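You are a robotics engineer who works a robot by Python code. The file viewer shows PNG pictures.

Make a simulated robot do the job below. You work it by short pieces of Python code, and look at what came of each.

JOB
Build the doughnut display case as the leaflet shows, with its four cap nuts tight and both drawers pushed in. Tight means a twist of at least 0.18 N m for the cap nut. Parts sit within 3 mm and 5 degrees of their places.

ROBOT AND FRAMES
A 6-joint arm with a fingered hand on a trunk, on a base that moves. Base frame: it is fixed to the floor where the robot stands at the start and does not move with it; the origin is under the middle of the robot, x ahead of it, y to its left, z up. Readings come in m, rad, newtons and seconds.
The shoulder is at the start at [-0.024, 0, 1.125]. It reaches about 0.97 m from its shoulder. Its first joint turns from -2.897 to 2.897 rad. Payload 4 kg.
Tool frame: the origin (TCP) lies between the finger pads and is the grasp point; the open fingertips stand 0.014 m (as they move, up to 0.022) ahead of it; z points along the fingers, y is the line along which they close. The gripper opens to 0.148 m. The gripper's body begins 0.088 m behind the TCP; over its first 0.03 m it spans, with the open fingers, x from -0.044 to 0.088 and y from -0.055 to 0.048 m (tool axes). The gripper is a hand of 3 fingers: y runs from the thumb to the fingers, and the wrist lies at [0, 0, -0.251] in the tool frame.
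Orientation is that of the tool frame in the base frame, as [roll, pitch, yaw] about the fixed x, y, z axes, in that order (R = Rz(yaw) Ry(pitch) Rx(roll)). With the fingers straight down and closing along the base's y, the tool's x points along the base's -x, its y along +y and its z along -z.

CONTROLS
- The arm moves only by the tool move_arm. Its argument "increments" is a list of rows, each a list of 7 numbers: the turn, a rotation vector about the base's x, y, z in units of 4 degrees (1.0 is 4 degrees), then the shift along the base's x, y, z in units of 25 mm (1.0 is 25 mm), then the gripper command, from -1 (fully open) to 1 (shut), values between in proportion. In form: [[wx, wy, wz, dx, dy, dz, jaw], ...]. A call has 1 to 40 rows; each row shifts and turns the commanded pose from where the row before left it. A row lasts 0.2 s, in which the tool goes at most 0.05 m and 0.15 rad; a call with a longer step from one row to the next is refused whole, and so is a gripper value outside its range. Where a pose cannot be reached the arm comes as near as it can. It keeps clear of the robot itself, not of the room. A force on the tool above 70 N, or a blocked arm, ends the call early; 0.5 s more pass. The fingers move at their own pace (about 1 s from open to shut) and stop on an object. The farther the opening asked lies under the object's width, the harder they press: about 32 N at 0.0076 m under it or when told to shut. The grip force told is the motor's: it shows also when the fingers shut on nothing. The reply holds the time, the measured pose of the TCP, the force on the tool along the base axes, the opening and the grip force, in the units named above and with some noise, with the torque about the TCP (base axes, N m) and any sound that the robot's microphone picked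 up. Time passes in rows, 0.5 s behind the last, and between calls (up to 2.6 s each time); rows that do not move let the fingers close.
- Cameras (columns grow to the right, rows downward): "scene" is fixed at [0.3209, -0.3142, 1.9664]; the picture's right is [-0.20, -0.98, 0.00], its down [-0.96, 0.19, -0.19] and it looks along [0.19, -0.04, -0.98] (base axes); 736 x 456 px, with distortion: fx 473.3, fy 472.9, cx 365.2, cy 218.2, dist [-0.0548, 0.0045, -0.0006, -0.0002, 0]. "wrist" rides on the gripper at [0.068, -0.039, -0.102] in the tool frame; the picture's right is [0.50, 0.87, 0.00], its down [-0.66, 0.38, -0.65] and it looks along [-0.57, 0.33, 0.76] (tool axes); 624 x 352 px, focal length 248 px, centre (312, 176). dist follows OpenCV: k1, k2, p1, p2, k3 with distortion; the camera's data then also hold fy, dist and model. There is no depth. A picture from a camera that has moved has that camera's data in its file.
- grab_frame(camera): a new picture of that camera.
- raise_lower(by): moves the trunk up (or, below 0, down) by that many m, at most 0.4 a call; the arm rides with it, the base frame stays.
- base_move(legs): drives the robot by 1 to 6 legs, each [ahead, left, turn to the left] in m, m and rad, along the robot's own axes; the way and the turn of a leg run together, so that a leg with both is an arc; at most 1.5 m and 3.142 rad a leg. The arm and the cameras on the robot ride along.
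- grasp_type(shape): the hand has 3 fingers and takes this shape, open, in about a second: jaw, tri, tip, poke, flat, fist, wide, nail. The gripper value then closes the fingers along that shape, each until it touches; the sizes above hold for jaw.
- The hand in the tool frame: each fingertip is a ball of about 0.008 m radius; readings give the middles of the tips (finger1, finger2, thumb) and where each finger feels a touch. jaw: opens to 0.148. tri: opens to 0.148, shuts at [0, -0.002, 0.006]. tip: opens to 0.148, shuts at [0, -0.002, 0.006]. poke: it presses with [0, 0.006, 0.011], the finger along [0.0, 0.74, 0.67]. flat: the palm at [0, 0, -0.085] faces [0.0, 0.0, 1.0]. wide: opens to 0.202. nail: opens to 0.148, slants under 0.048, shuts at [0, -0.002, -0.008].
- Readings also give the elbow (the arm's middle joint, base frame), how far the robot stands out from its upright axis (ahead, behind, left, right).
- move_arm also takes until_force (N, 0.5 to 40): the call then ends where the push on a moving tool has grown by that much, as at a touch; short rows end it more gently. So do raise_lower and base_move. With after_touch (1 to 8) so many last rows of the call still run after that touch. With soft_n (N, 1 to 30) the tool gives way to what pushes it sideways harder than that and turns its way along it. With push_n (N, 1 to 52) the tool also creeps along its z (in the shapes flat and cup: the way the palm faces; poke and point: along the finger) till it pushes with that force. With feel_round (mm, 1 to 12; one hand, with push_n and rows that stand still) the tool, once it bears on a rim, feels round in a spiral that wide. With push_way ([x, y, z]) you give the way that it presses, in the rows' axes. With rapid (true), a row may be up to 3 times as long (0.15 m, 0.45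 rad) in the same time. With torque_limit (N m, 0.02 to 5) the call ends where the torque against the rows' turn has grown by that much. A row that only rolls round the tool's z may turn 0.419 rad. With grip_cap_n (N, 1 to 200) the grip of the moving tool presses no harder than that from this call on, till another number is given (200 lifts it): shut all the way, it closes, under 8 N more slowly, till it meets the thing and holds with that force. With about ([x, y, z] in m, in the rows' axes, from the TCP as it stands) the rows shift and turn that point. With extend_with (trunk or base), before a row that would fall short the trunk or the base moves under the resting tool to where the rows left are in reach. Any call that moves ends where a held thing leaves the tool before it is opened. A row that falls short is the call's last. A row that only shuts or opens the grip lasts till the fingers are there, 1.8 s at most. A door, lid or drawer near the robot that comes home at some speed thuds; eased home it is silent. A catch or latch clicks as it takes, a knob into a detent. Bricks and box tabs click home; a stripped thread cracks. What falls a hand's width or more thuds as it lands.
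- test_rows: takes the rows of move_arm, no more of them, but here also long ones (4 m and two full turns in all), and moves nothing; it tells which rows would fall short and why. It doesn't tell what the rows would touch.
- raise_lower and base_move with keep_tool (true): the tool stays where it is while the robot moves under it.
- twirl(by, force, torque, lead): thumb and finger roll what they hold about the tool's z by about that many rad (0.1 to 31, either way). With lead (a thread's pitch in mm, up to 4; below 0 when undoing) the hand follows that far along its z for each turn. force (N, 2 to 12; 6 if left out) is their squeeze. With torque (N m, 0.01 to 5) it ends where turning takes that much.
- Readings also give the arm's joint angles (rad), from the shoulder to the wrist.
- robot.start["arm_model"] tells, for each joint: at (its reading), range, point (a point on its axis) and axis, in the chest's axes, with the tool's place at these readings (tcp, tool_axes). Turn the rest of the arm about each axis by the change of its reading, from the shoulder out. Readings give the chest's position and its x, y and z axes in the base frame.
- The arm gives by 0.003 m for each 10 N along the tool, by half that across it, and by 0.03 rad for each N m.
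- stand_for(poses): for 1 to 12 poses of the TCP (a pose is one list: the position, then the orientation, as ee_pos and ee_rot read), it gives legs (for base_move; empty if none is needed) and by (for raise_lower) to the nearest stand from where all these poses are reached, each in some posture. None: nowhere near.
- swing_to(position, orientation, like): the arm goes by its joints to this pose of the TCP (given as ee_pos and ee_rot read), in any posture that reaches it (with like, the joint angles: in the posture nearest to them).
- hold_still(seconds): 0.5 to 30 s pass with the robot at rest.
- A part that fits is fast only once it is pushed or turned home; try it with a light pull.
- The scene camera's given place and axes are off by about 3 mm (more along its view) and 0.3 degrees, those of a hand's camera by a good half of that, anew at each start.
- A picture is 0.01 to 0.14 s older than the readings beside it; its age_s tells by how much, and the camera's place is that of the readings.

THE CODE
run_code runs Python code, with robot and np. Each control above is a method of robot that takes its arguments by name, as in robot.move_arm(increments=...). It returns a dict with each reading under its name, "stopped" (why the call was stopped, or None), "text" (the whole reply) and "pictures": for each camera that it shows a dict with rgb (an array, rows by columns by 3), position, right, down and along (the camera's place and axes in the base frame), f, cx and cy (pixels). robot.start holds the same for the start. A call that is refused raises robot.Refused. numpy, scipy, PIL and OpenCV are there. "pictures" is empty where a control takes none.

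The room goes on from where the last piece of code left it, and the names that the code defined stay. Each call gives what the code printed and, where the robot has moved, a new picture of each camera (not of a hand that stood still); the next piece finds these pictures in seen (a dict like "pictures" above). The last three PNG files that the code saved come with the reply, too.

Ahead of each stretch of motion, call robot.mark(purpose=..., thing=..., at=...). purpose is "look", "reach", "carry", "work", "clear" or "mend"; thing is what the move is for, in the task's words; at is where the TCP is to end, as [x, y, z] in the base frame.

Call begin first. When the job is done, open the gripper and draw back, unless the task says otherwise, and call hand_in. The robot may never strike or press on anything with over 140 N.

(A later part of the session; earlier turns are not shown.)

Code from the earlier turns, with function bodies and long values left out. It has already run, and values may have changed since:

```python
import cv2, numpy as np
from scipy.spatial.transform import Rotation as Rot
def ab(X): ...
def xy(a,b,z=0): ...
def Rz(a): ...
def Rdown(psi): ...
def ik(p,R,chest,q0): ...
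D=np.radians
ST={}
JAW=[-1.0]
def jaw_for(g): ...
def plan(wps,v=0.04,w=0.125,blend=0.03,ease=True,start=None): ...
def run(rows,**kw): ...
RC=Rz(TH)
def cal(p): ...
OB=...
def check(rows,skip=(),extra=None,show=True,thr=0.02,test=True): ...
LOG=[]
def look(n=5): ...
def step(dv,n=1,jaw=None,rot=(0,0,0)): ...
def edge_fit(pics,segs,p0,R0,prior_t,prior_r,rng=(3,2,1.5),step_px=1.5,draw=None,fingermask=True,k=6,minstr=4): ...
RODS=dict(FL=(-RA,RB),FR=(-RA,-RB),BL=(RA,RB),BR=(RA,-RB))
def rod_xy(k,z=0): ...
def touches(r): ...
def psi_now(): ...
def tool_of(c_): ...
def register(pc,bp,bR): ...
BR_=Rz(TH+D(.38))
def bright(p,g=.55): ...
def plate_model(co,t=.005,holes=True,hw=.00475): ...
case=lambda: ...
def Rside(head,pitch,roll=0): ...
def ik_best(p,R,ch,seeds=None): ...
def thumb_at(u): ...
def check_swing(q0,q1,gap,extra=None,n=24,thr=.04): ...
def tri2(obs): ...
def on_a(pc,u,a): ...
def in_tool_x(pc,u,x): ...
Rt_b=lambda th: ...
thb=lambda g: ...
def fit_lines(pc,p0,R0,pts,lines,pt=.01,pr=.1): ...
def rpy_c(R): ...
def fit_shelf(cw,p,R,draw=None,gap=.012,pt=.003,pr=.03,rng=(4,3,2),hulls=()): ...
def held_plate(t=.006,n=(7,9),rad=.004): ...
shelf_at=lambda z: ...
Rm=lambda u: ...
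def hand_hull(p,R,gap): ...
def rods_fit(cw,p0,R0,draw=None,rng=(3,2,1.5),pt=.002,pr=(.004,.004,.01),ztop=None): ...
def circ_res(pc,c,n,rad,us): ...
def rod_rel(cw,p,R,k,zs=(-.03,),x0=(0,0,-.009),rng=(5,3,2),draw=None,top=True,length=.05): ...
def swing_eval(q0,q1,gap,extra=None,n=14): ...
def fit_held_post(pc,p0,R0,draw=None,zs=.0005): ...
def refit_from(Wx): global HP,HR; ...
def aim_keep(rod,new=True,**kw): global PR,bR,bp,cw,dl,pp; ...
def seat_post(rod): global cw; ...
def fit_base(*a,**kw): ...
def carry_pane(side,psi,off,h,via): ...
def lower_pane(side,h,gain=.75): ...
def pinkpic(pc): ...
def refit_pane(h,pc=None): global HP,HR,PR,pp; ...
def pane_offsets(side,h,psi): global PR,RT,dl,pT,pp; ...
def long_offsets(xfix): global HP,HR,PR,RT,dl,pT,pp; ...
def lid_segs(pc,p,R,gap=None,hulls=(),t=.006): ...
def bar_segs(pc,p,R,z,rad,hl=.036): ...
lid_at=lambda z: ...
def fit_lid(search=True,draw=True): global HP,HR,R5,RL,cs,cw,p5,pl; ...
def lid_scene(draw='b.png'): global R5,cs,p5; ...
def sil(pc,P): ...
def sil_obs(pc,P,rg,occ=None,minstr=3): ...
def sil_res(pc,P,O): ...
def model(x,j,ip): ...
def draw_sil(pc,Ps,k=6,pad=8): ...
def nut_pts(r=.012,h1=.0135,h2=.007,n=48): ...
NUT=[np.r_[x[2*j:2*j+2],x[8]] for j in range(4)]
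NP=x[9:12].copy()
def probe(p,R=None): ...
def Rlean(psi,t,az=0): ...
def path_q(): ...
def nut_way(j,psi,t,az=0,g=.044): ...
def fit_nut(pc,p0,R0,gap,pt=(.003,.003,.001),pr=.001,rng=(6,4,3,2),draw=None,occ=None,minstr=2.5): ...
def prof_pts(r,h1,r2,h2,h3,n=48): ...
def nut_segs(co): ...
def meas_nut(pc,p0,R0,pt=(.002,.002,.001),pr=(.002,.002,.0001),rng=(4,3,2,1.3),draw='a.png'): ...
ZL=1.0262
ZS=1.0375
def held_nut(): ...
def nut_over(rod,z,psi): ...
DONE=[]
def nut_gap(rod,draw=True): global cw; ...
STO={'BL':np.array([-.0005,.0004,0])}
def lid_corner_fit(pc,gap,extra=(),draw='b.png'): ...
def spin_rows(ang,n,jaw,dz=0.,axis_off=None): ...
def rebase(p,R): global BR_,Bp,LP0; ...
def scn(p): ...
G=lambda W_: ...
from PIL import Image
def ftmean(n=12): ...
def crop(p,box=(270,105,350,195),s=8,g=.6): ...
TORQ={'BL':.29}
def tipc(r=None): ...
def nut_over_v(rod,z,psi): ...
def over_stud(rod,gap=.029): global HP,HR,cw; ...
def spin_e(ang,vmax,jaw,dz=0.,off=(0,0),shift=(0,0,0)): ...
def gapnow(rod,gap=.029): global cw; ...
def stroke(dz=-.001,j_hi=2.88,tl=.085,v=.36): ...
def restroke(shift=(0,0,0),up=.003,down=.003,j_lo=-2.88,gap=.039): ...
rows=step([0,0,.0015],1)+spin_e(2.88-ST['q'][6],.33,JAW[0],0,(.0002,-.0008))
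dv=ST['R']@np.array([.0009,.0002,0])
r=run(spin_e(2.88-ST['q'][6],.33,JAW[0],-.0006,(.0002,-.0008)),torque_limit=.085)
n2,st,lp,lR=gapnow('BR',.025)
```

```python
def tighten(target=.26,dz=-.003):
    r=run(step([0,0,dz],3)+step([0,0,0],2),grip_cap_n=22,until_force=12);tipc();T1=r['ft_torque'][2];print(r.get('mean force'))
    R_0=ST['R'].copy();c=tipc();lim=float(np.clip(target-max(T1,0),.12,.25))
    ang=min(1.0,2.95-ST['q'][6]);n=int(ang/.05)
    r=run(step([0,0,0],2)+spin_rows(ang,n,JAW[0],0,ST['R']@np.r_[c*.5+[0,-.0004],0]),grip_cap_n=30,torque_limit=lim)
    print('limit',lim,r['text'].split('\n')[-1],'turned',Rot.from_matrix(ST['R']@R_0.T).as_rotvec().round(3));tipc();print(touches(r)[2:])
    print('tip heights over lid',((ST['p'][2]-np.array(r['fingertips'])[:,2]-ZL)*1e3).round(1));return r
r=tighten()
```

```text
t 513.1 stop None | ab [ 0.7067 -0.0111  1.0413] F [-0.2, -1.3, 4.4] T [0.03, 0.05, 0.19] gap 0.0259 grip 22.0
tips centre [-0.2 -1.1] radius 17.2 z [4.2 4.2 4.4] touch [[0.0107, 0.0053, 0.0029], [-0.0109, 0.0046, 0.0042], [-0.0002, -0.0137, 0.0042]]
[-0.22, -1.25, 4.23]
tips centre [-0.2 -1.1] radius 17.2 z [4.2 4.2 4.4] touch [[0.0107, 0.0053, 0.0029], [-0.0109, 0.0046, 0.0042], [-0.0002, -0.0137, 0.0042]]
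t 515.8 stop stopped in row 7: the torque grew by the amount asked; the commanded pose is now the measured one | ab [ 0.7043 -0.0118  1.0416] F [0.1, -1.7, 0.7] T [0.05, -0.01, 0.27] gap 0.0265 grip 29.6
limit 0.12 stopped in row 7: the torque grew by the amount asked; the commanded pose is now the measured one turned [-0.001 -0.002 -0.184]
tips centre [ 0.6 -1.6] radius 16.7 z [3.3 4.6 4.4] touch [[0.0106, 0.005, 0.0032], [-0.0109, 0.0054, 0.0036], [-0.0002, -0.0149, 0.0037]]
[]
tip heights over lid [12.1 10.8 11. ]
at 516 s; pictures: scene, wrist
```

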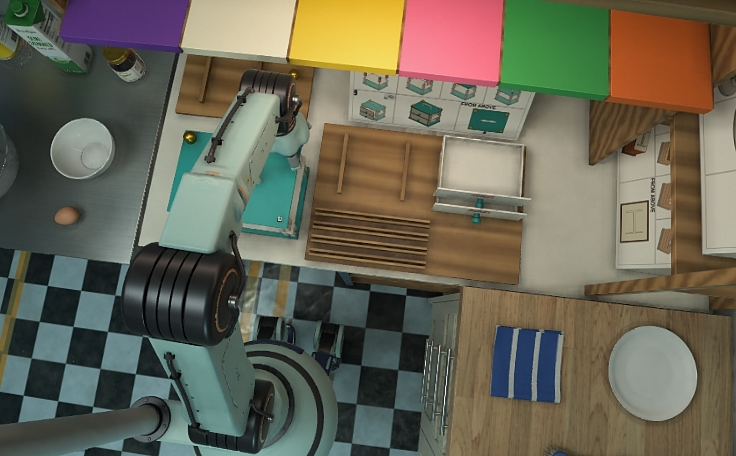

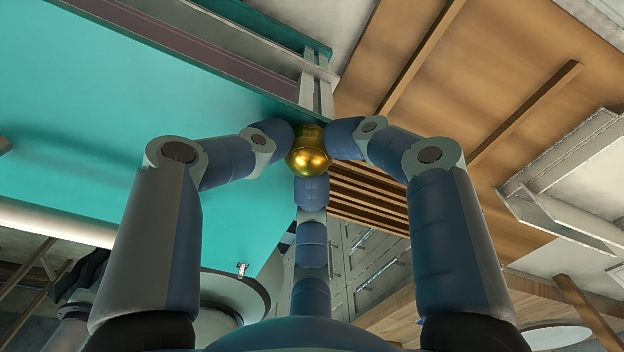

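```python
DONE.append('BR');TORQ['BR']=.27
rebase(lp,lR)
p0=ST['p'].copy();ps0=psi_now();print(ps0)
J0=JAW[0];JAW[0]=jaw_for(.044)
for psi,t in[(-150,10),(-150,12),(-30,11),(-90,11),(-210,11)]:
    W=nut_way(2,psi,t,g=.040)
    pg,Rg=W[-1];W[-1]=(pg+[0,0,.004],Rg)
    wps=[(p0+xy(-.002,0,.022),Rlean(ps0,3)),(xy(.74,.02,1.088),Rlean((psi+ps0)/2,18))]+W
    rows=plan(wps,v=.04,w=.14,blend=.02);print(psi,t,(Rg@[.068,-.039,0])@RC)
    check(rows,skip=('capBR','rodBR'),thr=.02,test=False);Q=path_q();print(ab(pg))
JAW[0]=J0
```

```text
-186.1044113531619
-150 10 [0.0388 0.0678 0.0068]
rows 14 ik 0.0 q [-0.04  1.09  0.    0.69 -0.02  1.06  1.11] step 0.29 | every row | near: {'awning': (10, 'arm', 10), 'counter': (15, 'f2', 13), 'setBR': (19, 'f1', 0), 'tray2': (4, 'f2', 13), 'nut2': (6, 'f1', 13), 'lid': (8, 'f2', 0), 'wallR': (18, 'f2', 0), 'wallB': (16, 'th', 0)}
min j6 0.34 min j4 0.69 j5 -0.21 0.01 j7 1.11 1.64
[0.9519 0.0449 0.8881]
-150 12 [0.0385 0.0678 0.0082]
rows 14 ik 0.0 q [-0.04  1.05  0.    0.78 -0.02  0.97  1.12] step 0.27 | every row | near: {'awning': (8, 'arm', 11), 'counter': (15, 'f2', 13), 'setBR': (19, 'f1', 0), 'tray2': (4, 'f2', 13), 'nut2': (6, 'f1', 13), 'lid': (8, 'f2', 0), 'wallR': (18, 'f2', 0), 'wallB': (16, 'th', 0)}
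min j6 0.34 min j4 0.78 j5 -0.21 0.01 j7 1.12 1.64
[0.9516 0.0449 0.8884]
-30 11 [-0.0769  0.0002 -0.015 ]
rows 28 ik 0.0 q [-0.04  1.07  0.    0.74 -0.02  1.01 -0.98] step 0.28 | every row | near: {'awning': (8, 'arm', 25), 'counter': (15, 'f1', 27), 'setBR': (19, 'f1', 0), 'tray2': (4, 'f1', 27), 'nut2': (6, 'f2', 27), 'lid': (8, 'cam', 23), 'wallR': (18, 'f2', 0), 'wallB': (16, 'th', 0)}
min j6 0.34 min j4 0.74 j5 -0.26 0.01 j7 -0.98 1.64
[0.9517 0.0449 0.8882]
-90 11 [-0.0383  0.068  -0.0074]
rows 20 ik 0.0 q [-0.04  1.07  0.    0.74 -0.02  1.01  0.07] step 0.29 | every row | near: {'awning': (8, 'arm', 17), 'counter': (13, 'th', 19), 'setBR': (19, 'f1', 0), 'tray2': (1, 'th', 19), 'nut2': (6, 'f2', 19), 'lid': (9, 'f2', 0), 'wallR': (19, 'f2', 0), 'wallB': (16, 'th', 0)}
min j6 0.33 min j4 0.74 j5 -0.23 0.01 j7 0.07 1.64
[0.9517 0.0449 0.8882]
-210 11 [ 0.0769 -0.0002  0.015 ]
rows 13 ik 0.0 q [-0.04  1.07  0.    0.74 -0.02  1.01  2.16] step 0.28 | every row | near: {'awning': (9, 'arm', 9), 'counter': (13, 'f2', 12), 'setBR': (19, 'f1', 0), 'tray2': (1, 'f2', 12), 'nut2': (6, 'th', 12), 'lid': (8, 'f2', 0), 'wallR': (18, 'f2', 0), 'wallB': (16, 'th', 0)}
min j6 0.34 min j4 0.74 j5 -0.2 0.01 j7 1.64 2.37
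[0.9517 0.0449 0.8882]
at 516 s; pictures: none, as the robot has not moved
```

```python
JAW[0]=jaw_for(.044)
def way3(j,psi,t,l2,l3,a2,g=.040,hi=.004):
    W=nut_way(j,psi,t,g=g);pg,Rg=W[-1];b=ab(pg)[1]
    return [W[0],(xy(a2,b+.004,.962),Rlean(psi,l2)),(pg+xy(-.009,0,.025),Rlean(psi,l3)),(pg+xy(-.002,0,.010),Rlean(psi,t+(l3-t)*.3)),(pg+[0,0,hi],Rg)],pg
for l2,l3,a2 in[(30,19,.88),(33,21,.88),(31,20,.89),(30,20,.87),(35,22,.89)]:
    W,pg=way3(2,-150,11,l2,l3,a2)
    wps=[(p0+xy(-.002,0,.022),Rlean(ps0,3)),(xy(.74,.02,1.088),Rlean((-150+ps0)/2,18))]+W
    rows=plan(wps,v=.04,w=.14,blend=.02);print(l2,l3,a2)
    check(rows,skip=('capBR','rodBR','setBR','wallR','wallB','counter'),thr=.025,test=False);Q=path_q()
JAW[0]=J0
```

```text
30 19 0.88
rows 14 ik 0.0 q [-0.04  1.07  0.    0.74 -0.02  1.01  1.12] step 0.28 | every row | near: {'awning': (16, 'wrist', 0), 'tray2': (4, 'f2', 13), 'nut2': (6, 'f1', 13), 'nut3': (23, 'f1', 13), 'lid': (8, 'f2', 0)}
min j6 0.3 min j4 0.74 j5 -0.22 0.01 j7 1.12 1.64
33 21 0.88
rows 14 ik 0.0 q [-0.04  1.07  0.    0.74 -0.02  1.01  1.12] step 0.29 | every row | near: {'awning': (16, 'wrist', 0), 'tray2': (4, 'f2', 13), 'nut2': (6, 'f1', 13), 'nut3': (23, 'f1', 13), 'lid': (9, 'f2', 0)}
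min j6 0.24 min j4 0.74 j5 -0.26 0.01 j7 1.12 1.64
31 20 0.89
rows 14 ik 0.0 q [-0.04  1.07  0.    0.74 -0.02  1.01  1.12] step 0.28 | every row | near: {'awning': (16, 'wrist', 0), 'tray2': (4, 'f2', 13), 'nut2': (6, 'f1', 13), 'nut3': (23, 'f1', 13), 'lid': (9, 'f2', 0)}
min j6 0.29 min j4 0.74 j5 -0.23 0.01 j7 1.12 1.64
30 20 0.87
rows 14 ik 0.0 q [-0.04  1.07  0.    0.74 -0.02  1.01  1.12] step 0.27 | every row | near: {'awning': (16, 'wrist', 0), 'tray2': (4, 'f2', 13), 'nut2': (6, 'f1', 13), 'nut3': (23, 'f1', 13), 'lid': (9, 'f2', 0)}
min j6 0.29 min j4 0.74 j5 -0.23 0.01 j7 1.12 1.64
35 22 0.89
rows 14 ik 0.0 q [-0.04  1.07  0.    0.74 -0.02  1.01  1.12] step 0.29 | every row | near: {'awning': (16, 'wrist', 0), 'tray2': (4, 'f2', 13), 'nut2': (6, 'f1', 13), 'nut3': (23, 'f1', 13), 'lid': (9, 'f2', 0)}
min j6 0.2 min j4 0.74 j5 -0.3 0.01 j7 1.12 1.64
at 516 s; pictures: none, as the robot has not moved
```

```python
robot.mark(purpose='clear',thing='cap nut',at=[float(v) for v in p0+[0,0,.02]])
r=run(step([0,0,.002],1,jaw_for(.044)))
W,pg=way3(2,-150,11,30,19,.88)
wps=[(p0+xy(-.002,0,.022),Rlean(ps0,3)),(xy(.74,.02,1.088),Rlean((-150+ps0)/2,18))]+W
rows=plan(wps,v=.036,w=.125,blend=.02)
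robot.mark(purpose='reach',thing='cap nut',at=[float(v) for v in pg])
if check(rows,skip=('capBR','rodBR'),thr=.015):
    r=run(rows);tipc()
    cw=cal(look(6));tp,tR=tool_of(cw)
    n2,Rn=meas_nut(cw,NUT[2],np.eye(3),pt=(.003,.003,.0005),pr=(.001,.001,.0001),rng=(6,4,3,2,1.3));print(edge_fit.info,'nut',ab(n2),'tp',ab(tp),'nut-tp',((n2-tp)@RC*1e3).round(1),'planned',((NUT[2]-pg)@RC*1e3).round(1))
```

```text
t 516.4 stop None | ab [ 0.7049 -0.0117  1.0428] F [0.3, -1.5, -0.3] T [0.0, -0.03, 0.02] gap 0.0299 grip 0.0
rows 15 ik 0.0 q [-0.04  1.07  0.    0.74 -0.02  1.01  1.12] step 0.26 | every row is in reach | near: {'tray2': (4, 'f2', 14), 'nut2': (6, 'f1', 14), 'lid': (9, 'f2', 0)}
t 520.1 stop None | ab [0.9523 0.047  0.8931] F [-0.3, -0.5, 0.1] T [0.0, -0.02, 0.0] gap 0.0404 grip 0.1
tips centre [ 0.4 -0.1] radius 27.8 z [6.1 6.1 6. ] touch None
cam in tool [ 0.066  -0.0387 -0.1023] [-0.26 -0.18 -0.04]
(73, 0.3717745721534742) nut [0.9543 0.0456 0.8728] tp [0.9497 0.0449 0.8933] nut-tp [  4.5   0.7 -20.6] planned [  1.5   0.  -16.4]
at 520 s; pictures: scene, wrist, a.png
```

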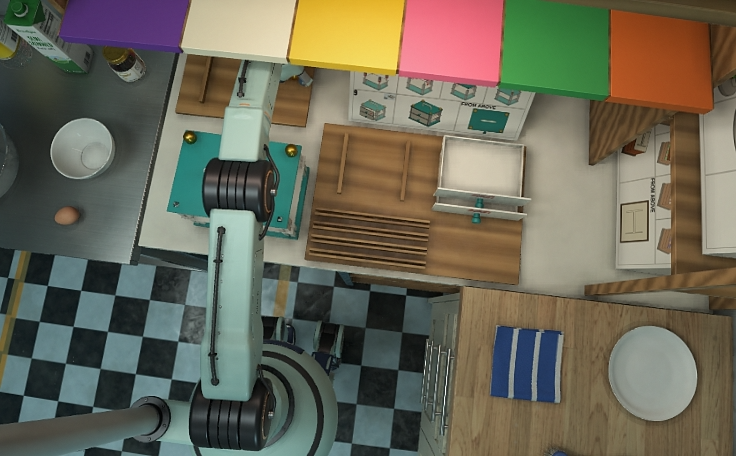

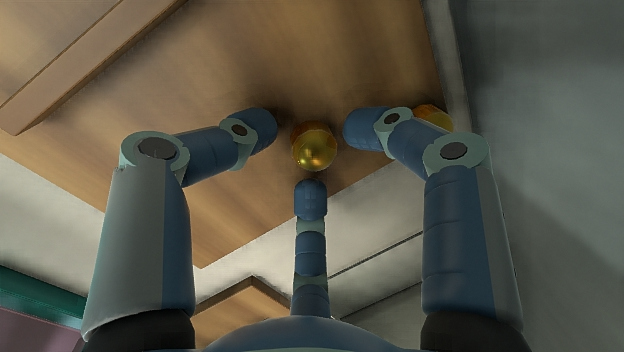

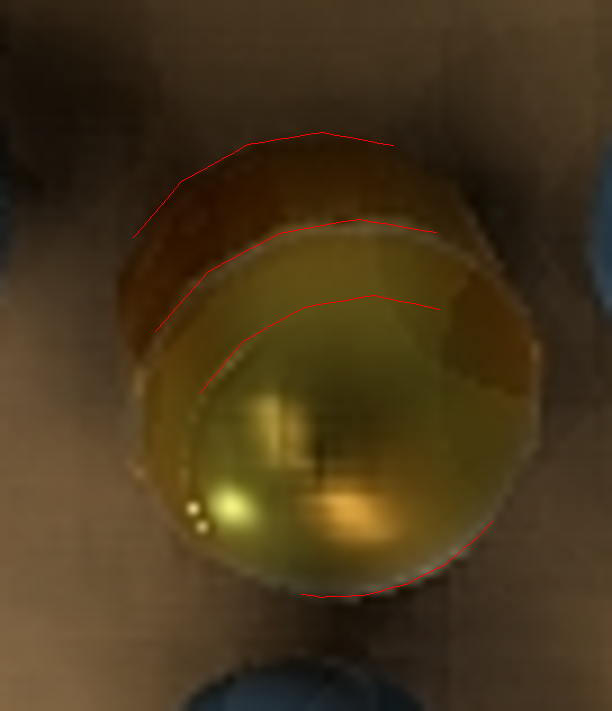

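```python
want=(NUT[2]-pg)+tR@np.array([.0014,-.0014,0]);dv=(n2-tp)-want;print((dv@RC*1e3).round(1))
r=run(step(dv*.6,1,jaw_for(.038))+step(dv*.4,1,jaw_for(.034))+step([0,0,0],1,jaw_for(.012))+step([0,0,0],1,jaw_for(.012)),grip_cap_n=12);tipc()
cw=cal(look(6));tp,tR=tool_of(cw)
n2,Rn=meas_nut(cw,np.r_[n2[:2],.8722],np.eye(3),pt=(.002,.002,.001),pr=(.03,.03,.0001));HP=tR.T@(n2-tp);HR=tR.T@Rn;print(edge_fit.info,'nut',ab(n2),rpy_c(Rn),'in tool',(HP*1e3).round(1))
```

```text
[ 2.5 -1.2 -4.2]
t 521.9 stop None | ab [0.9548 0.0451 0.8893] F [0.4, 0.9, 1.7] T [-0.05, 0.01, 0.03] gap 0.0207 grip 8.6
tips centre [-0.9  0.3] radius 17.5 z [5.3 5.9 5.5] touch [[0.0095, 0.0064, 0.0069], [-0.0103, 0.0076, 0.006], [-0.0004, -0.0111, 0.0061]]
cam in tool [ 0.0664 -0.0387 -0.1015] [-0.19  0.07  0.01]
(73, 0.3292501796587514) nut [0.9549 0.0442 0.8728] [ 0.78  1.95 18.2 ] in tool [-0.7 -1.9 16.1]
at 522 s; pictures: scene, wrist, a.png
```

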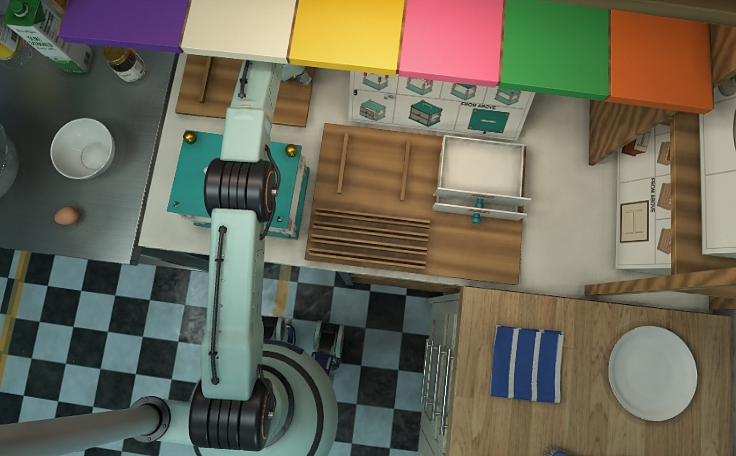

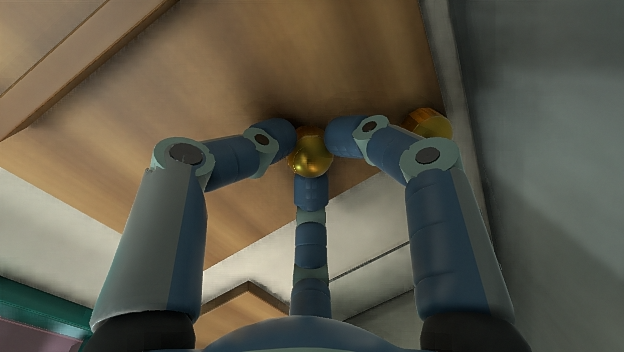

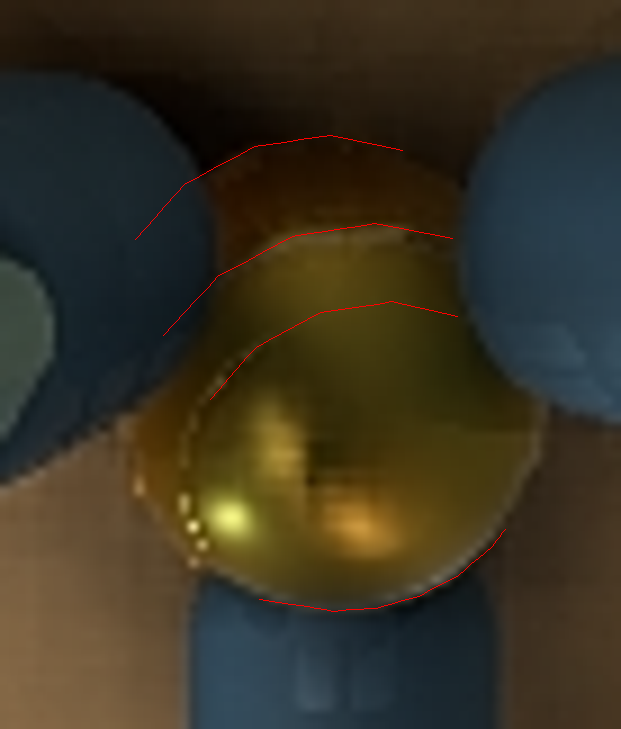

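```python
OB.pop('nut2',None)
Rn=np.eye(3);HR=tR.T@Rn   # it still lay flat on the tray
STO['FR']=np.array([.0011,-.0008,0]);STO['FL']=np.array([-.0005,-.0008,0])
p0=ST['p'].copy();b0=ab(p0)[1]
def nut_level(rod,z,psi):
    R0=Rdown(D(psi));u=R0@HR[:,2];ax=np.cross(u,[0,0,1.]);R=Rot.from_rotvec(ax/max(np.linalg.norm(ax),1e-9)*np.arccos(np.clip(u[2],-1,1))).as_matrix()@R0
    return np.r_[(rod_xy(rod)+BR_@STO[rod])[:2],z]-R@HP,R
psE=68
pe,Re=nut_level('FR',ZS+.008,psE)
f=lambda u:-150+(psE+150)*u
wps=[(p0+xy(-.002,0,.010),Rlean(f(0),13)),(p0+xy(-.010,0,.027),Rlean(f(.02),19)),(xy(.88,b0,.962),Rlean(f(.12),30)),(xy(.82,b0-.005,1.06),Rlean(f(.27),32)),(xy(.73,.005,1.10),Rlean(f(.47),18)),(xy(.62,-.012,1.10),Rlean(f(.78),0)),(pe+xy(.003,0,.012),Rz(D(-5))@Re),(pe,Re)]
rows=plan(wps,v=.04,w=.145,blend=.025);check(rows,skip=('rodFR',),extra=held_nut(),thr=.025,test=True);Q=path_q();print(Re[:,2]@RC)
```

```text
rows 30 ik 0.0 q [-0.04  0.03  0.    2.07 -0.13  1.08 -2.63] step 0.25 | every row is in reach | near: {'awning': (13, 'arm', 1), 'counter': (17, 'held', 0), 'setFR': (22, 'held', 29), 'tray2': (6, 'held', 0), 'lid': (16, 'held', 29), 'wallR': (23, 'held', 29)}
min j6 0.3 min j4 0.88 j5 -0.16 0.08 j7 -2.63 1.1
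[-0.1541 -0.1156 -0.9813]
at 522 s; pictures: scene, wrist
```

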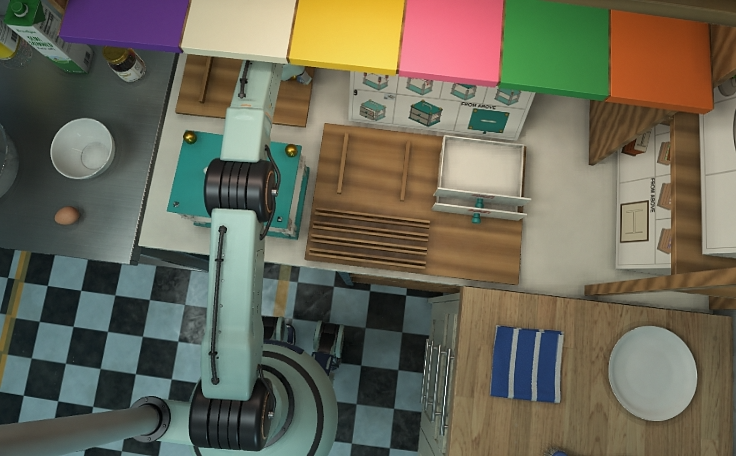

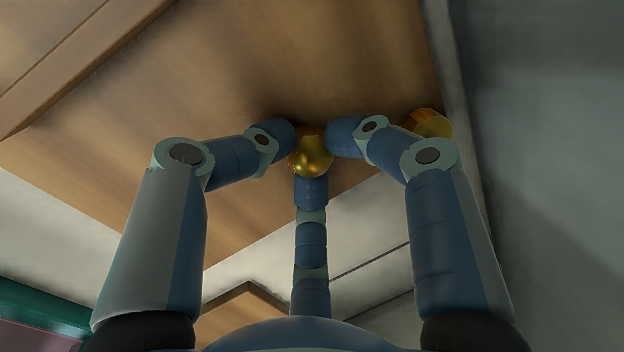

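```python
robot.mark(purpose='carry',thing='cap nut',at=[float(v) for v in pe-[0,0,.016]])
r=run(rows);tipc()
def over_stud(rod,gap=.026,pr=.03):
    global HP,HR,cw
    cw=cal(look(8));tp,tR=tool_of(cw)
    n2,Rn=meas_nut(cw,tp+tR@HP,tR@HR,pt=(.0015,.0015,.001),pr=(pr,pr,.0001));HP=tR.T@(n2-tp);HR=tR.T@Rn;print('nut',edge_fit.info,ab(n2),'axis',np.degrees(Rn[:,2]@RC)[:2].round(1),'in tool',(HP*1e3).round(1))
    lp,lR=lid_corner_fit(cw,gap,[nut_pts(*NP)@Rn.T+n2]);st=lp+lR@([*RODS[rod],0]+STO.get(rod,np.zeros(3)))
    print('lid',ab(lp),rpy_c(lR),edge_fit.info,'| stud foot - nut (ab mm)',((st-n2)@RC*1e3).round(1));over_stud.st=st;over_stud.n=(n2,Rn);return st-n2,lp,lR
d,lp,lR=over_stud('FR')
```

```text
t 529.0 stop None | ab [ 0.5614 -0.0066  1.0597] F [-0.8, -0.2, -1.3] T [-0.01, 0.0, 0.01] gap 0.0205 grip 8.7
tips centre [-1.3 -0.3] radius 16.9 z [5.8 5.4 5.5] touch [[0.0101, 0.0062, 0.0071], [-0.0119, 0.0072, 0.0056], [-0.0004, -0.0115, 0.0061]]
cam in tool [ 0.0686 -0.0377 -0.1028] [-0.05 -0.1  -0.16]
nut (69, 0.23066505536358753) [ 0.5594 -0.0065  1.0419] axis [-3.4 -1.9] in tool [-2.  -1.5 18.7]
lid [0.6341 0.0988 1.0275] [-0.04 -0.02 -1.41] (187, 0.12377990273825312) | stud foot - nut (ab mm) [  1.2  -1.8 -14.4]
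at 529 s; pictures: scene, wrist, a.png, b.png
```

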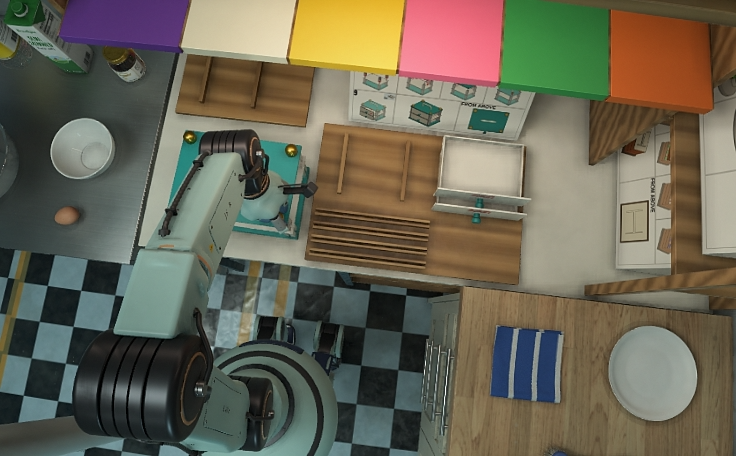

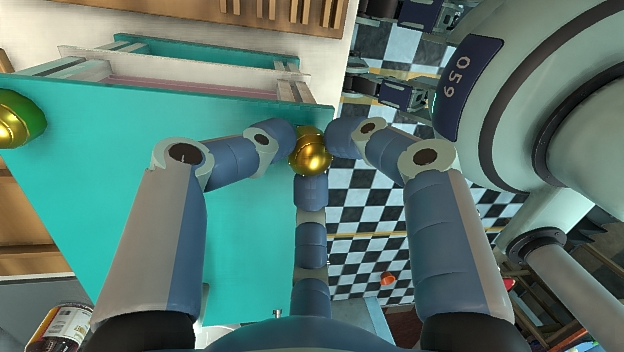

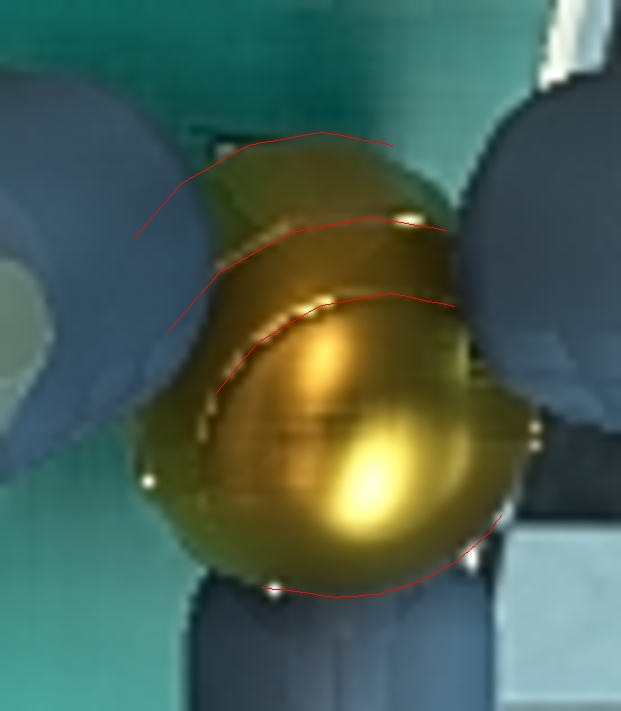

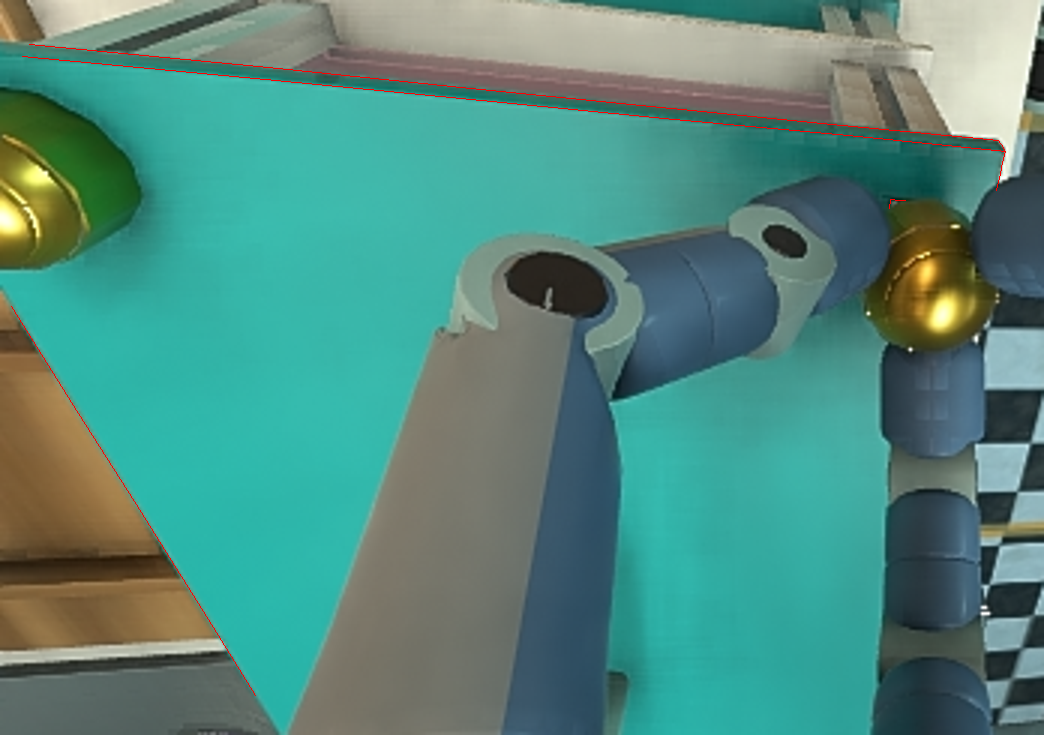

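```python
A,B=crop(LOG[-2],(275,112,347,190),8),crop(LOG[-1],(275,112,347,190),8);im=Image.new('RGB',(A.width*2,A.height));im.paste(A,(0,0));im.paste(B,(A.width,0));im.save('c.png')
```

```text
at 529 s; pictures: c.png
```

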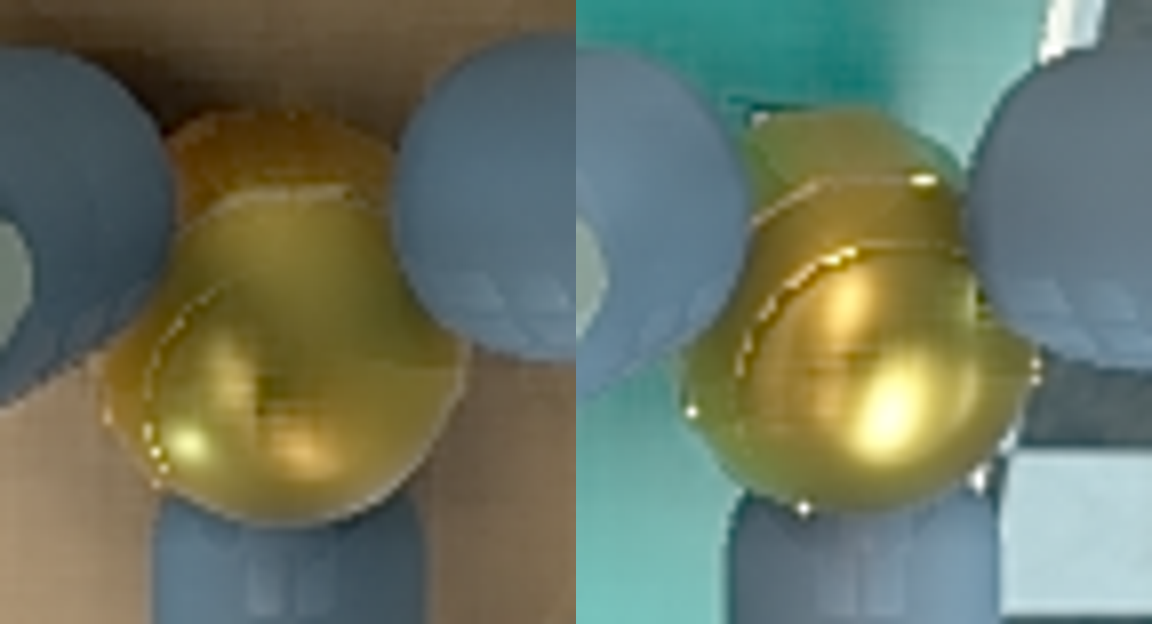

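```python
tp,tR=tool_of(cw)
for pc_,h0 in[(cal(LOG[-2]),[-.0007,-.0019,.0161]),(cw,[-.001,-.00205,.0171])]:
    tp_,tR_=tool_of(pc_)
    for pr in(.01,.1):
        n2,Rn=meas_nut(pc_,tp_+tR_@h0,np.eye(3),pt=(.0003,.0003,.0003),pr=(pr,pr,.0001),draw='a.png')
        print(pr,edge_fit.info,'axis',np.degrees(Rn[:,2]@RC)[:2].round(1),'axis in tool',np.degrees(tR_.T@Rn[:,2])[:2].round(1),'in tool',(tR_.T@(n2-tp_)*1e3).round(1))
print(((over_stud.st-n2)@RC*1e3).round(1))
```

```text
0.01 (72, 0.3115208640554701) axis [ 0.4 -0.2] axis in tool [9.7 6.1] in tool [-0.6 -1.8 16.2]
0.1 (73, 0.28960378455848806) axis [ 2.6 -0.2] axis in tool [11.6  7.1] in tool [-0.8 -2.  16. ]
0.01 (66, 0.4456449005698887) axis [-0.9 -0.6] axis in tool [10.   6.4] in tool [-0.7 -1.5 17.4]
0.1 (69, 0.1897082151991138) axis [-3.6 -2.4] axis in tool [12.6  8.2] in tool [-1.3 -1.9 17.1]
[  0.8  -1.1 -16. ]
at 529 s; pictures: a.png
```

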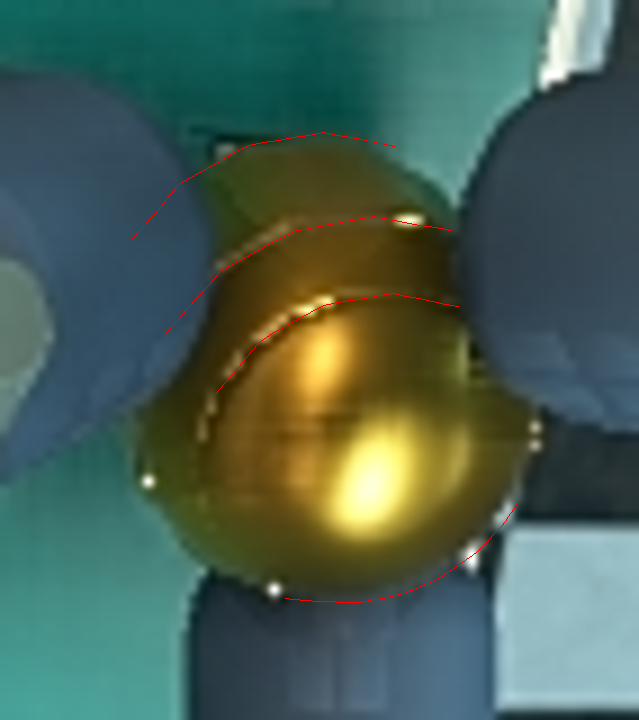

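```python
def corr_rows(nb,dxy,tilt_ab,dz):
    """shift nut base nb by dxy (ab, m), lean its axis by tilt_ab (deg toward a,b)"""
    w=np.cross([0,0,1.],xy(D(tilt_ab[0]),D(tilt_ab[1]),0));dR=Rot.from_rotvec(w).as_matrix()
    tp=tool_of(cw)[0];dv=xy(dxy[0],dxy[1],dz)+dR@(tp-nb)-(tp-nb)
    return step(dv,1,None,w)
HP=np.array([-.0011,-.0019,.0171]);HR=tR.T@Rot.from_rotvec(np.cross([0,0,1.],xy(D(-2.2),D(-1.5),0))).as_matrix()
z0=ST['p'][2]
rows=corr_rows(n2,(.0011,-.0011),(2.2,1.5),-.001)+step([0,0,-.0015],1)+step([0,0,-.0132],11)
r=run(rows,until_force=3.2);print('down',round((z0-ST['p'][2])*1e3,1));tipc()
def over_stud(rod,gap=.026,pr=.01,pt=.0004):
    global HP,HR,cw
    cw=cal(look(8));tp,tR=tool_of(cw)
    n2,Rn=meas_nut(cw,tp+tR@HP,tR@HR,pt=(pt,pt,pt),pr=(pr,pr,.0001));print('nut',edge_fit.info,ab(n2),'axis',np.degrees(Rn[:,2]@RC)[:2].round(1),'in tool',(tR.T@(n2-tp)*1e3).round(1))
    lp,lR=lid_corner_fit(cw,gap,[nut_pts(*NP)@Rn.T+n2]);st=lp+lR@([*RODS[rod],0]+STO.get(rod,np.zeros(3)))
    print('lid',ab(lp),rpy_c(lR),edge_fit.info,'| stud foot - nut (ab mm)',((st-n2)@RC*1e3).round(1));over_stud.st=st;over_stud.n=(n2,Rn);return st-n2,lp,lR
d,lp,lR=over_stud('FR',pr=.05)
```

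```text
t 531.9 stop stopped in row 12: the force on the tool changed by as much as was asked; the commanded pose now lies on the row's line, as far along as the tool got | ab [ 0.5623 -0.0081  1.0479] F [-0.1, 0.3, 1.0] T [-0.03, 0.07, -0.01] gap 0.0205 grip 10.0
down 11.8
tips centre [-1.5  0.3] radius 15.7 z [4.3 5.2 4.8] touch [[0.0098, 0.0066, 0.0064], [-0.011, 0.0061, 0.0054], [-0.001, -0.0122, 0.0054]]
cam in tool [ 0.0675 -0.0395 -0.1023] [-0.17 -0.02  0.11]
nut (66, 0.19288004962755806) [ 0.5617 -0.0088  1.0307] axis [0.5 1.8] in tool [-1.1 -1.9 17.6]
lid [0.6353 0.0986 1.0265] [ 0.01 -0.   -1.39] (185, 0.12795179547812272) | stud foot - nut (ab mm) [ 0.1  0.4 -4.3]
at 532 s; pictures: scene, wrist, a.png, b.png
```

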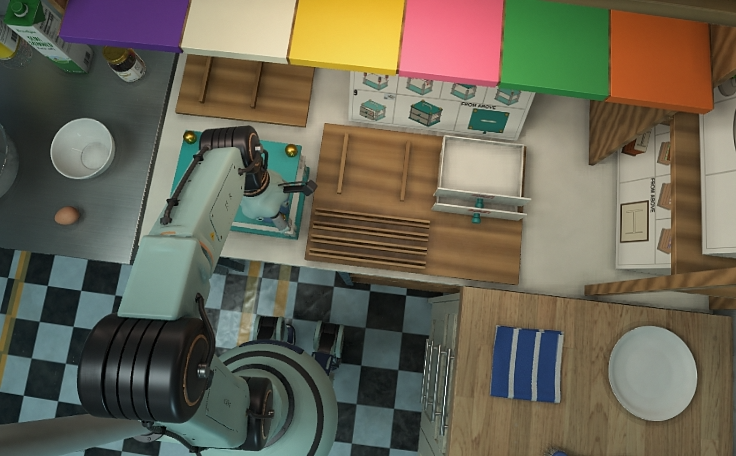

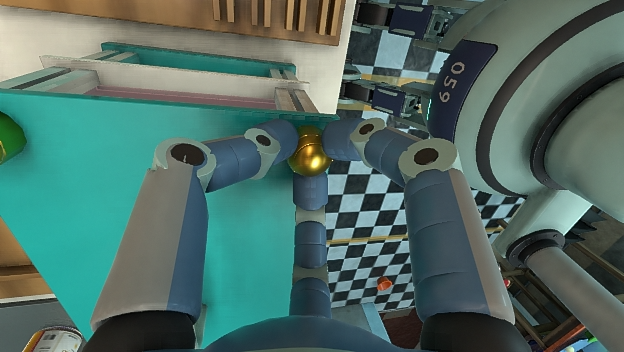

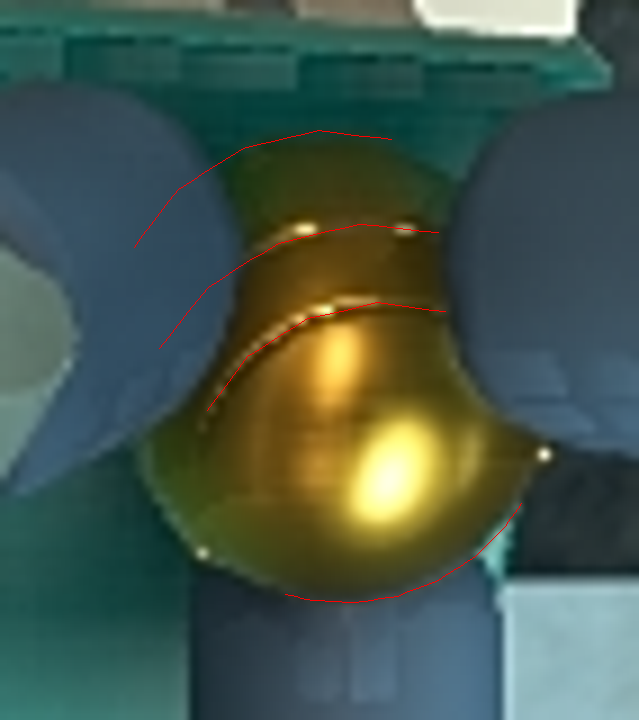

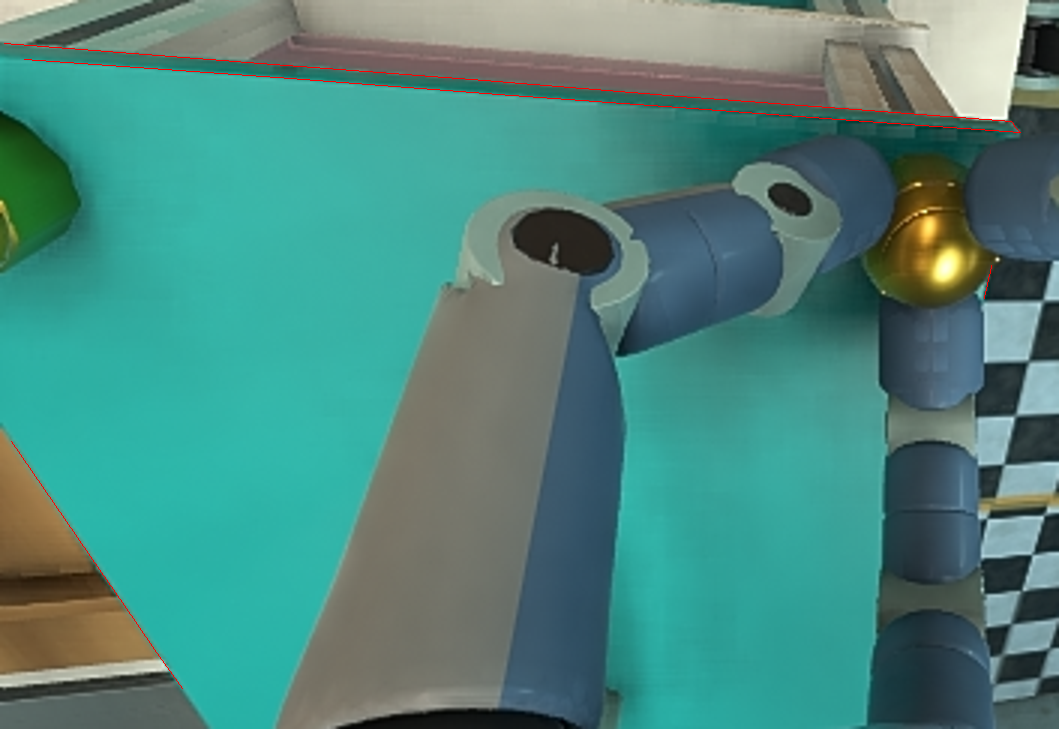

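```python
def upright(rod,zrel=.0185,j7=-2.86,gap=.040):
    tp,tR=tool_of(cw);st=(over_stud.st+over_stud.n[0])/2;st[2]=over_stud.st[2]
    ps=psi_now()
    for i in range(3):
        R=Rdown(D(ps));p=ST['p']+(st+[0,0,zrel]-R@np.array([.0017,-.0017,0])-tp);q,e=ik(p,R,ST['ch'],ST['q']);ps+=np.degrees(q[6]-j7)
    return p,R,q
p,R,q=upright('FR');print(ab(p),q)
robot.mark(purpose='work',thing='cap nut',at=[float(v) for v in p-[0,0,.003]])
r=run(step([0,0,.0005],1,jaw_for(.040)))
rows=plan([(p+[0,0,.0005],R,jaw_for(.036))],v=.02,w=.11);r=run(rows);tipc();print(ST['q'])
n2,st,lp,lR=gapnow('FR',.036)
```

```text
[ 0.5601 -0.0079  1.0446] [ 0.05   -0.0454  0.      2.2091  0.0089  0.8455 -2.86  ]
t 532.9 stop None | ab [ 0.5623 -0.0081  1.048 ] F [0.1, 0.4, 0.9] T [0.0, 0.0, -0.01] gap 0.0419 grip 0.0
t 534.2 stop None | ab [ 0.5619 -0.0079  1.0464] F [0.1, 1.2, 0.1] T [-0.03, 0.01, -0.01] gap 0.0366 grip 0.0
tips centre [-0.8  0.2] radius 27.3 z [6.3 6.5 6.1] touch None
[ 0.045 -0.045  0.     2.201  0.007  0.855 -2.857]
cam in tool [ 0.0685 -0.0373 -0.1014] [-0.13  0.03 -0.03]
lid [0.6344 0.0988 1.0265] [ 0.01  0.07 -1.32] nut - stud foot [ 0.08 -0.78  5.08] nut in tool [ 1.8 -2.  14.4] (87, 0.47484417098956166)
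at 534 s; pictures: scene, wrist, b.png, a.png
```

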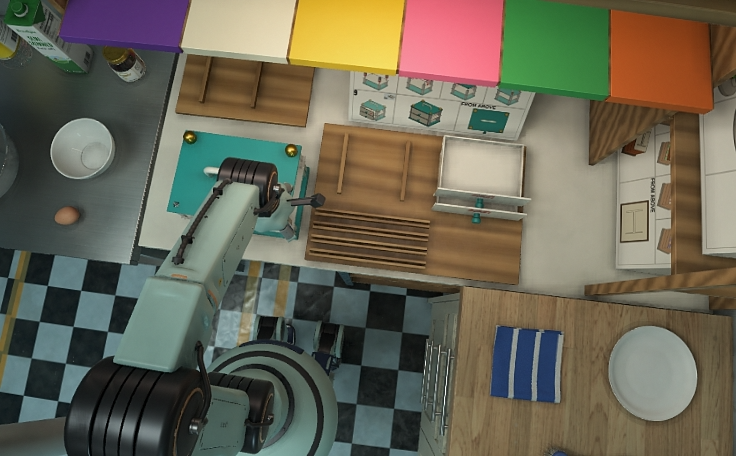

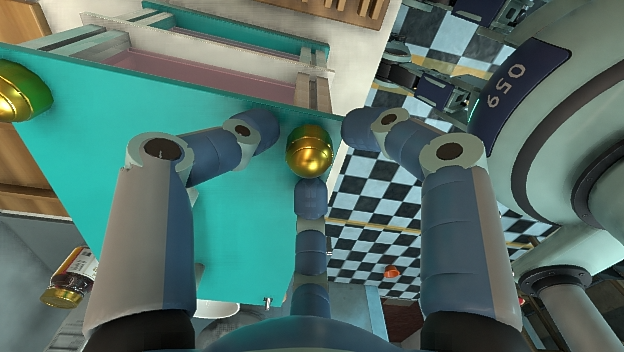

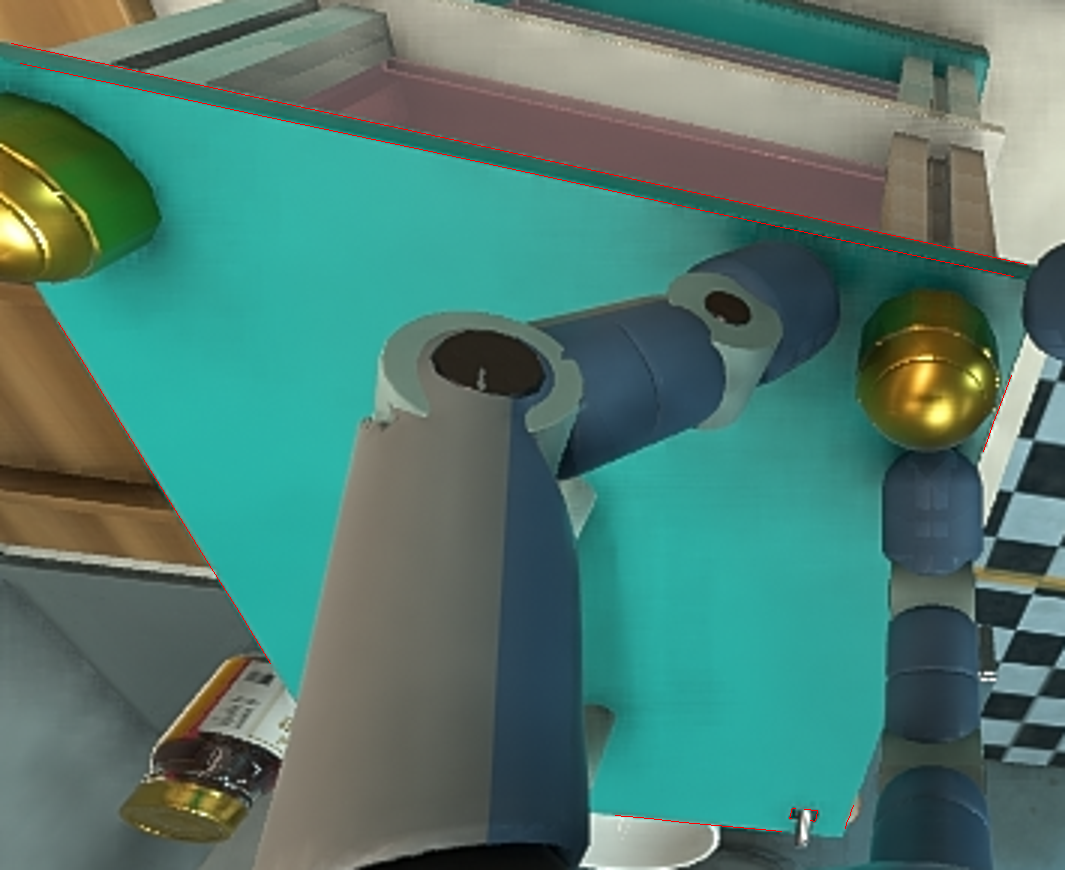

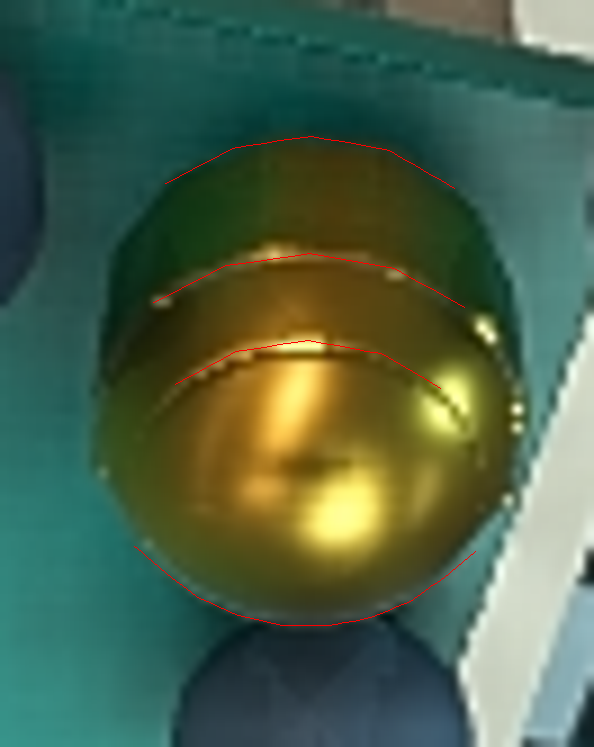

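```python
def close_and_stroke(dz=-.001,pre=(0,0,0),j_hi=2.88):
    r=run(step(pre,1,jaw_for(.034))+step([0,0,0],1,jaw_for(.012))+step([0,0,0],1,jaw_for(.012)),grip_cap_n=12);tipc()
    F=np.array(r['ft_force']);F[2]=0;sh=F*.0003 if np.linalg.norm(F)>1.8 else F*0
    if np.linalg.norm(F)>5: print('side force');return None
    r=run(spin_e(j_hi-ST['q'][6],.35,JAW[0],dz,(.0002,-.0008),sh),torque_limit=.085);print('j7',ST['q'][6]);tipc();print(touches(r)[2:]);return r
def wind_back(up=.0,j_lo=-2.88,gap=.039):
    return run(step([0,0,up],1,jaw_for(gap))+spin_e(j_lo-ST['q'][6],.41,jaw_for(gap)))
r=close_and_stroke(-.0014)
if r and not r['stopped']:
    wind_back();n2,st,lp,lR=gapnow('FR',.039)
```

```text
t 536.1 stop None | ab [ 0.5599 -0.0082  1.0468] F [1.5, -1.3, -0.1] T [0.02, -0.03, 0.0] gap 0.0248 grip 11.4
tips centre [-0.2 -0.9] radius 17.7 z [4.4 5.4 5.2] touch [[0.0096, 0.0074, 0.0043], [-0.0113, 0.0056, 0.005], [-0.0015, -0.0125, 0.0053]]
t 540.2 stop None | ab [ 0.5598 -0.0075  1.0438] F [-1.0, 0.9, 0.3] T [0.03, -0.02, 0.02] gap 0.025 grip 10.2
j7 2.885
tips centre [ 0.4 -0.6] radius 18.0 z [3.7 5.4 5.2] touch [[0.01, 0.0067, 0.0045], [-0.0105, 0.0058, 0.0048], [-0.0009, -0.0135, 0.0045]]
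[]
t 545.3 stop None | ab [ 0.5601 -0.0088  1.0437] F [-0.5, 0.1, -0.6] T [0.0, -0.02, -0.01] gap 0.0393 grip 0.1
cam in tool [ 0.0666 -0.0389 -0.1014] [-0.01 -0.02 -0.01]
lid [0.6351 0.0992 1.0259] [-0.03  0.06 -1.4 ] nut - stud foot [ 0.04 -0.66  4.78] nut in tool [ 1.4 -2.  12.4] (92, 0.33481583950039373)
at 545 s; pictures: scene, wrist, b.png, a.png
```

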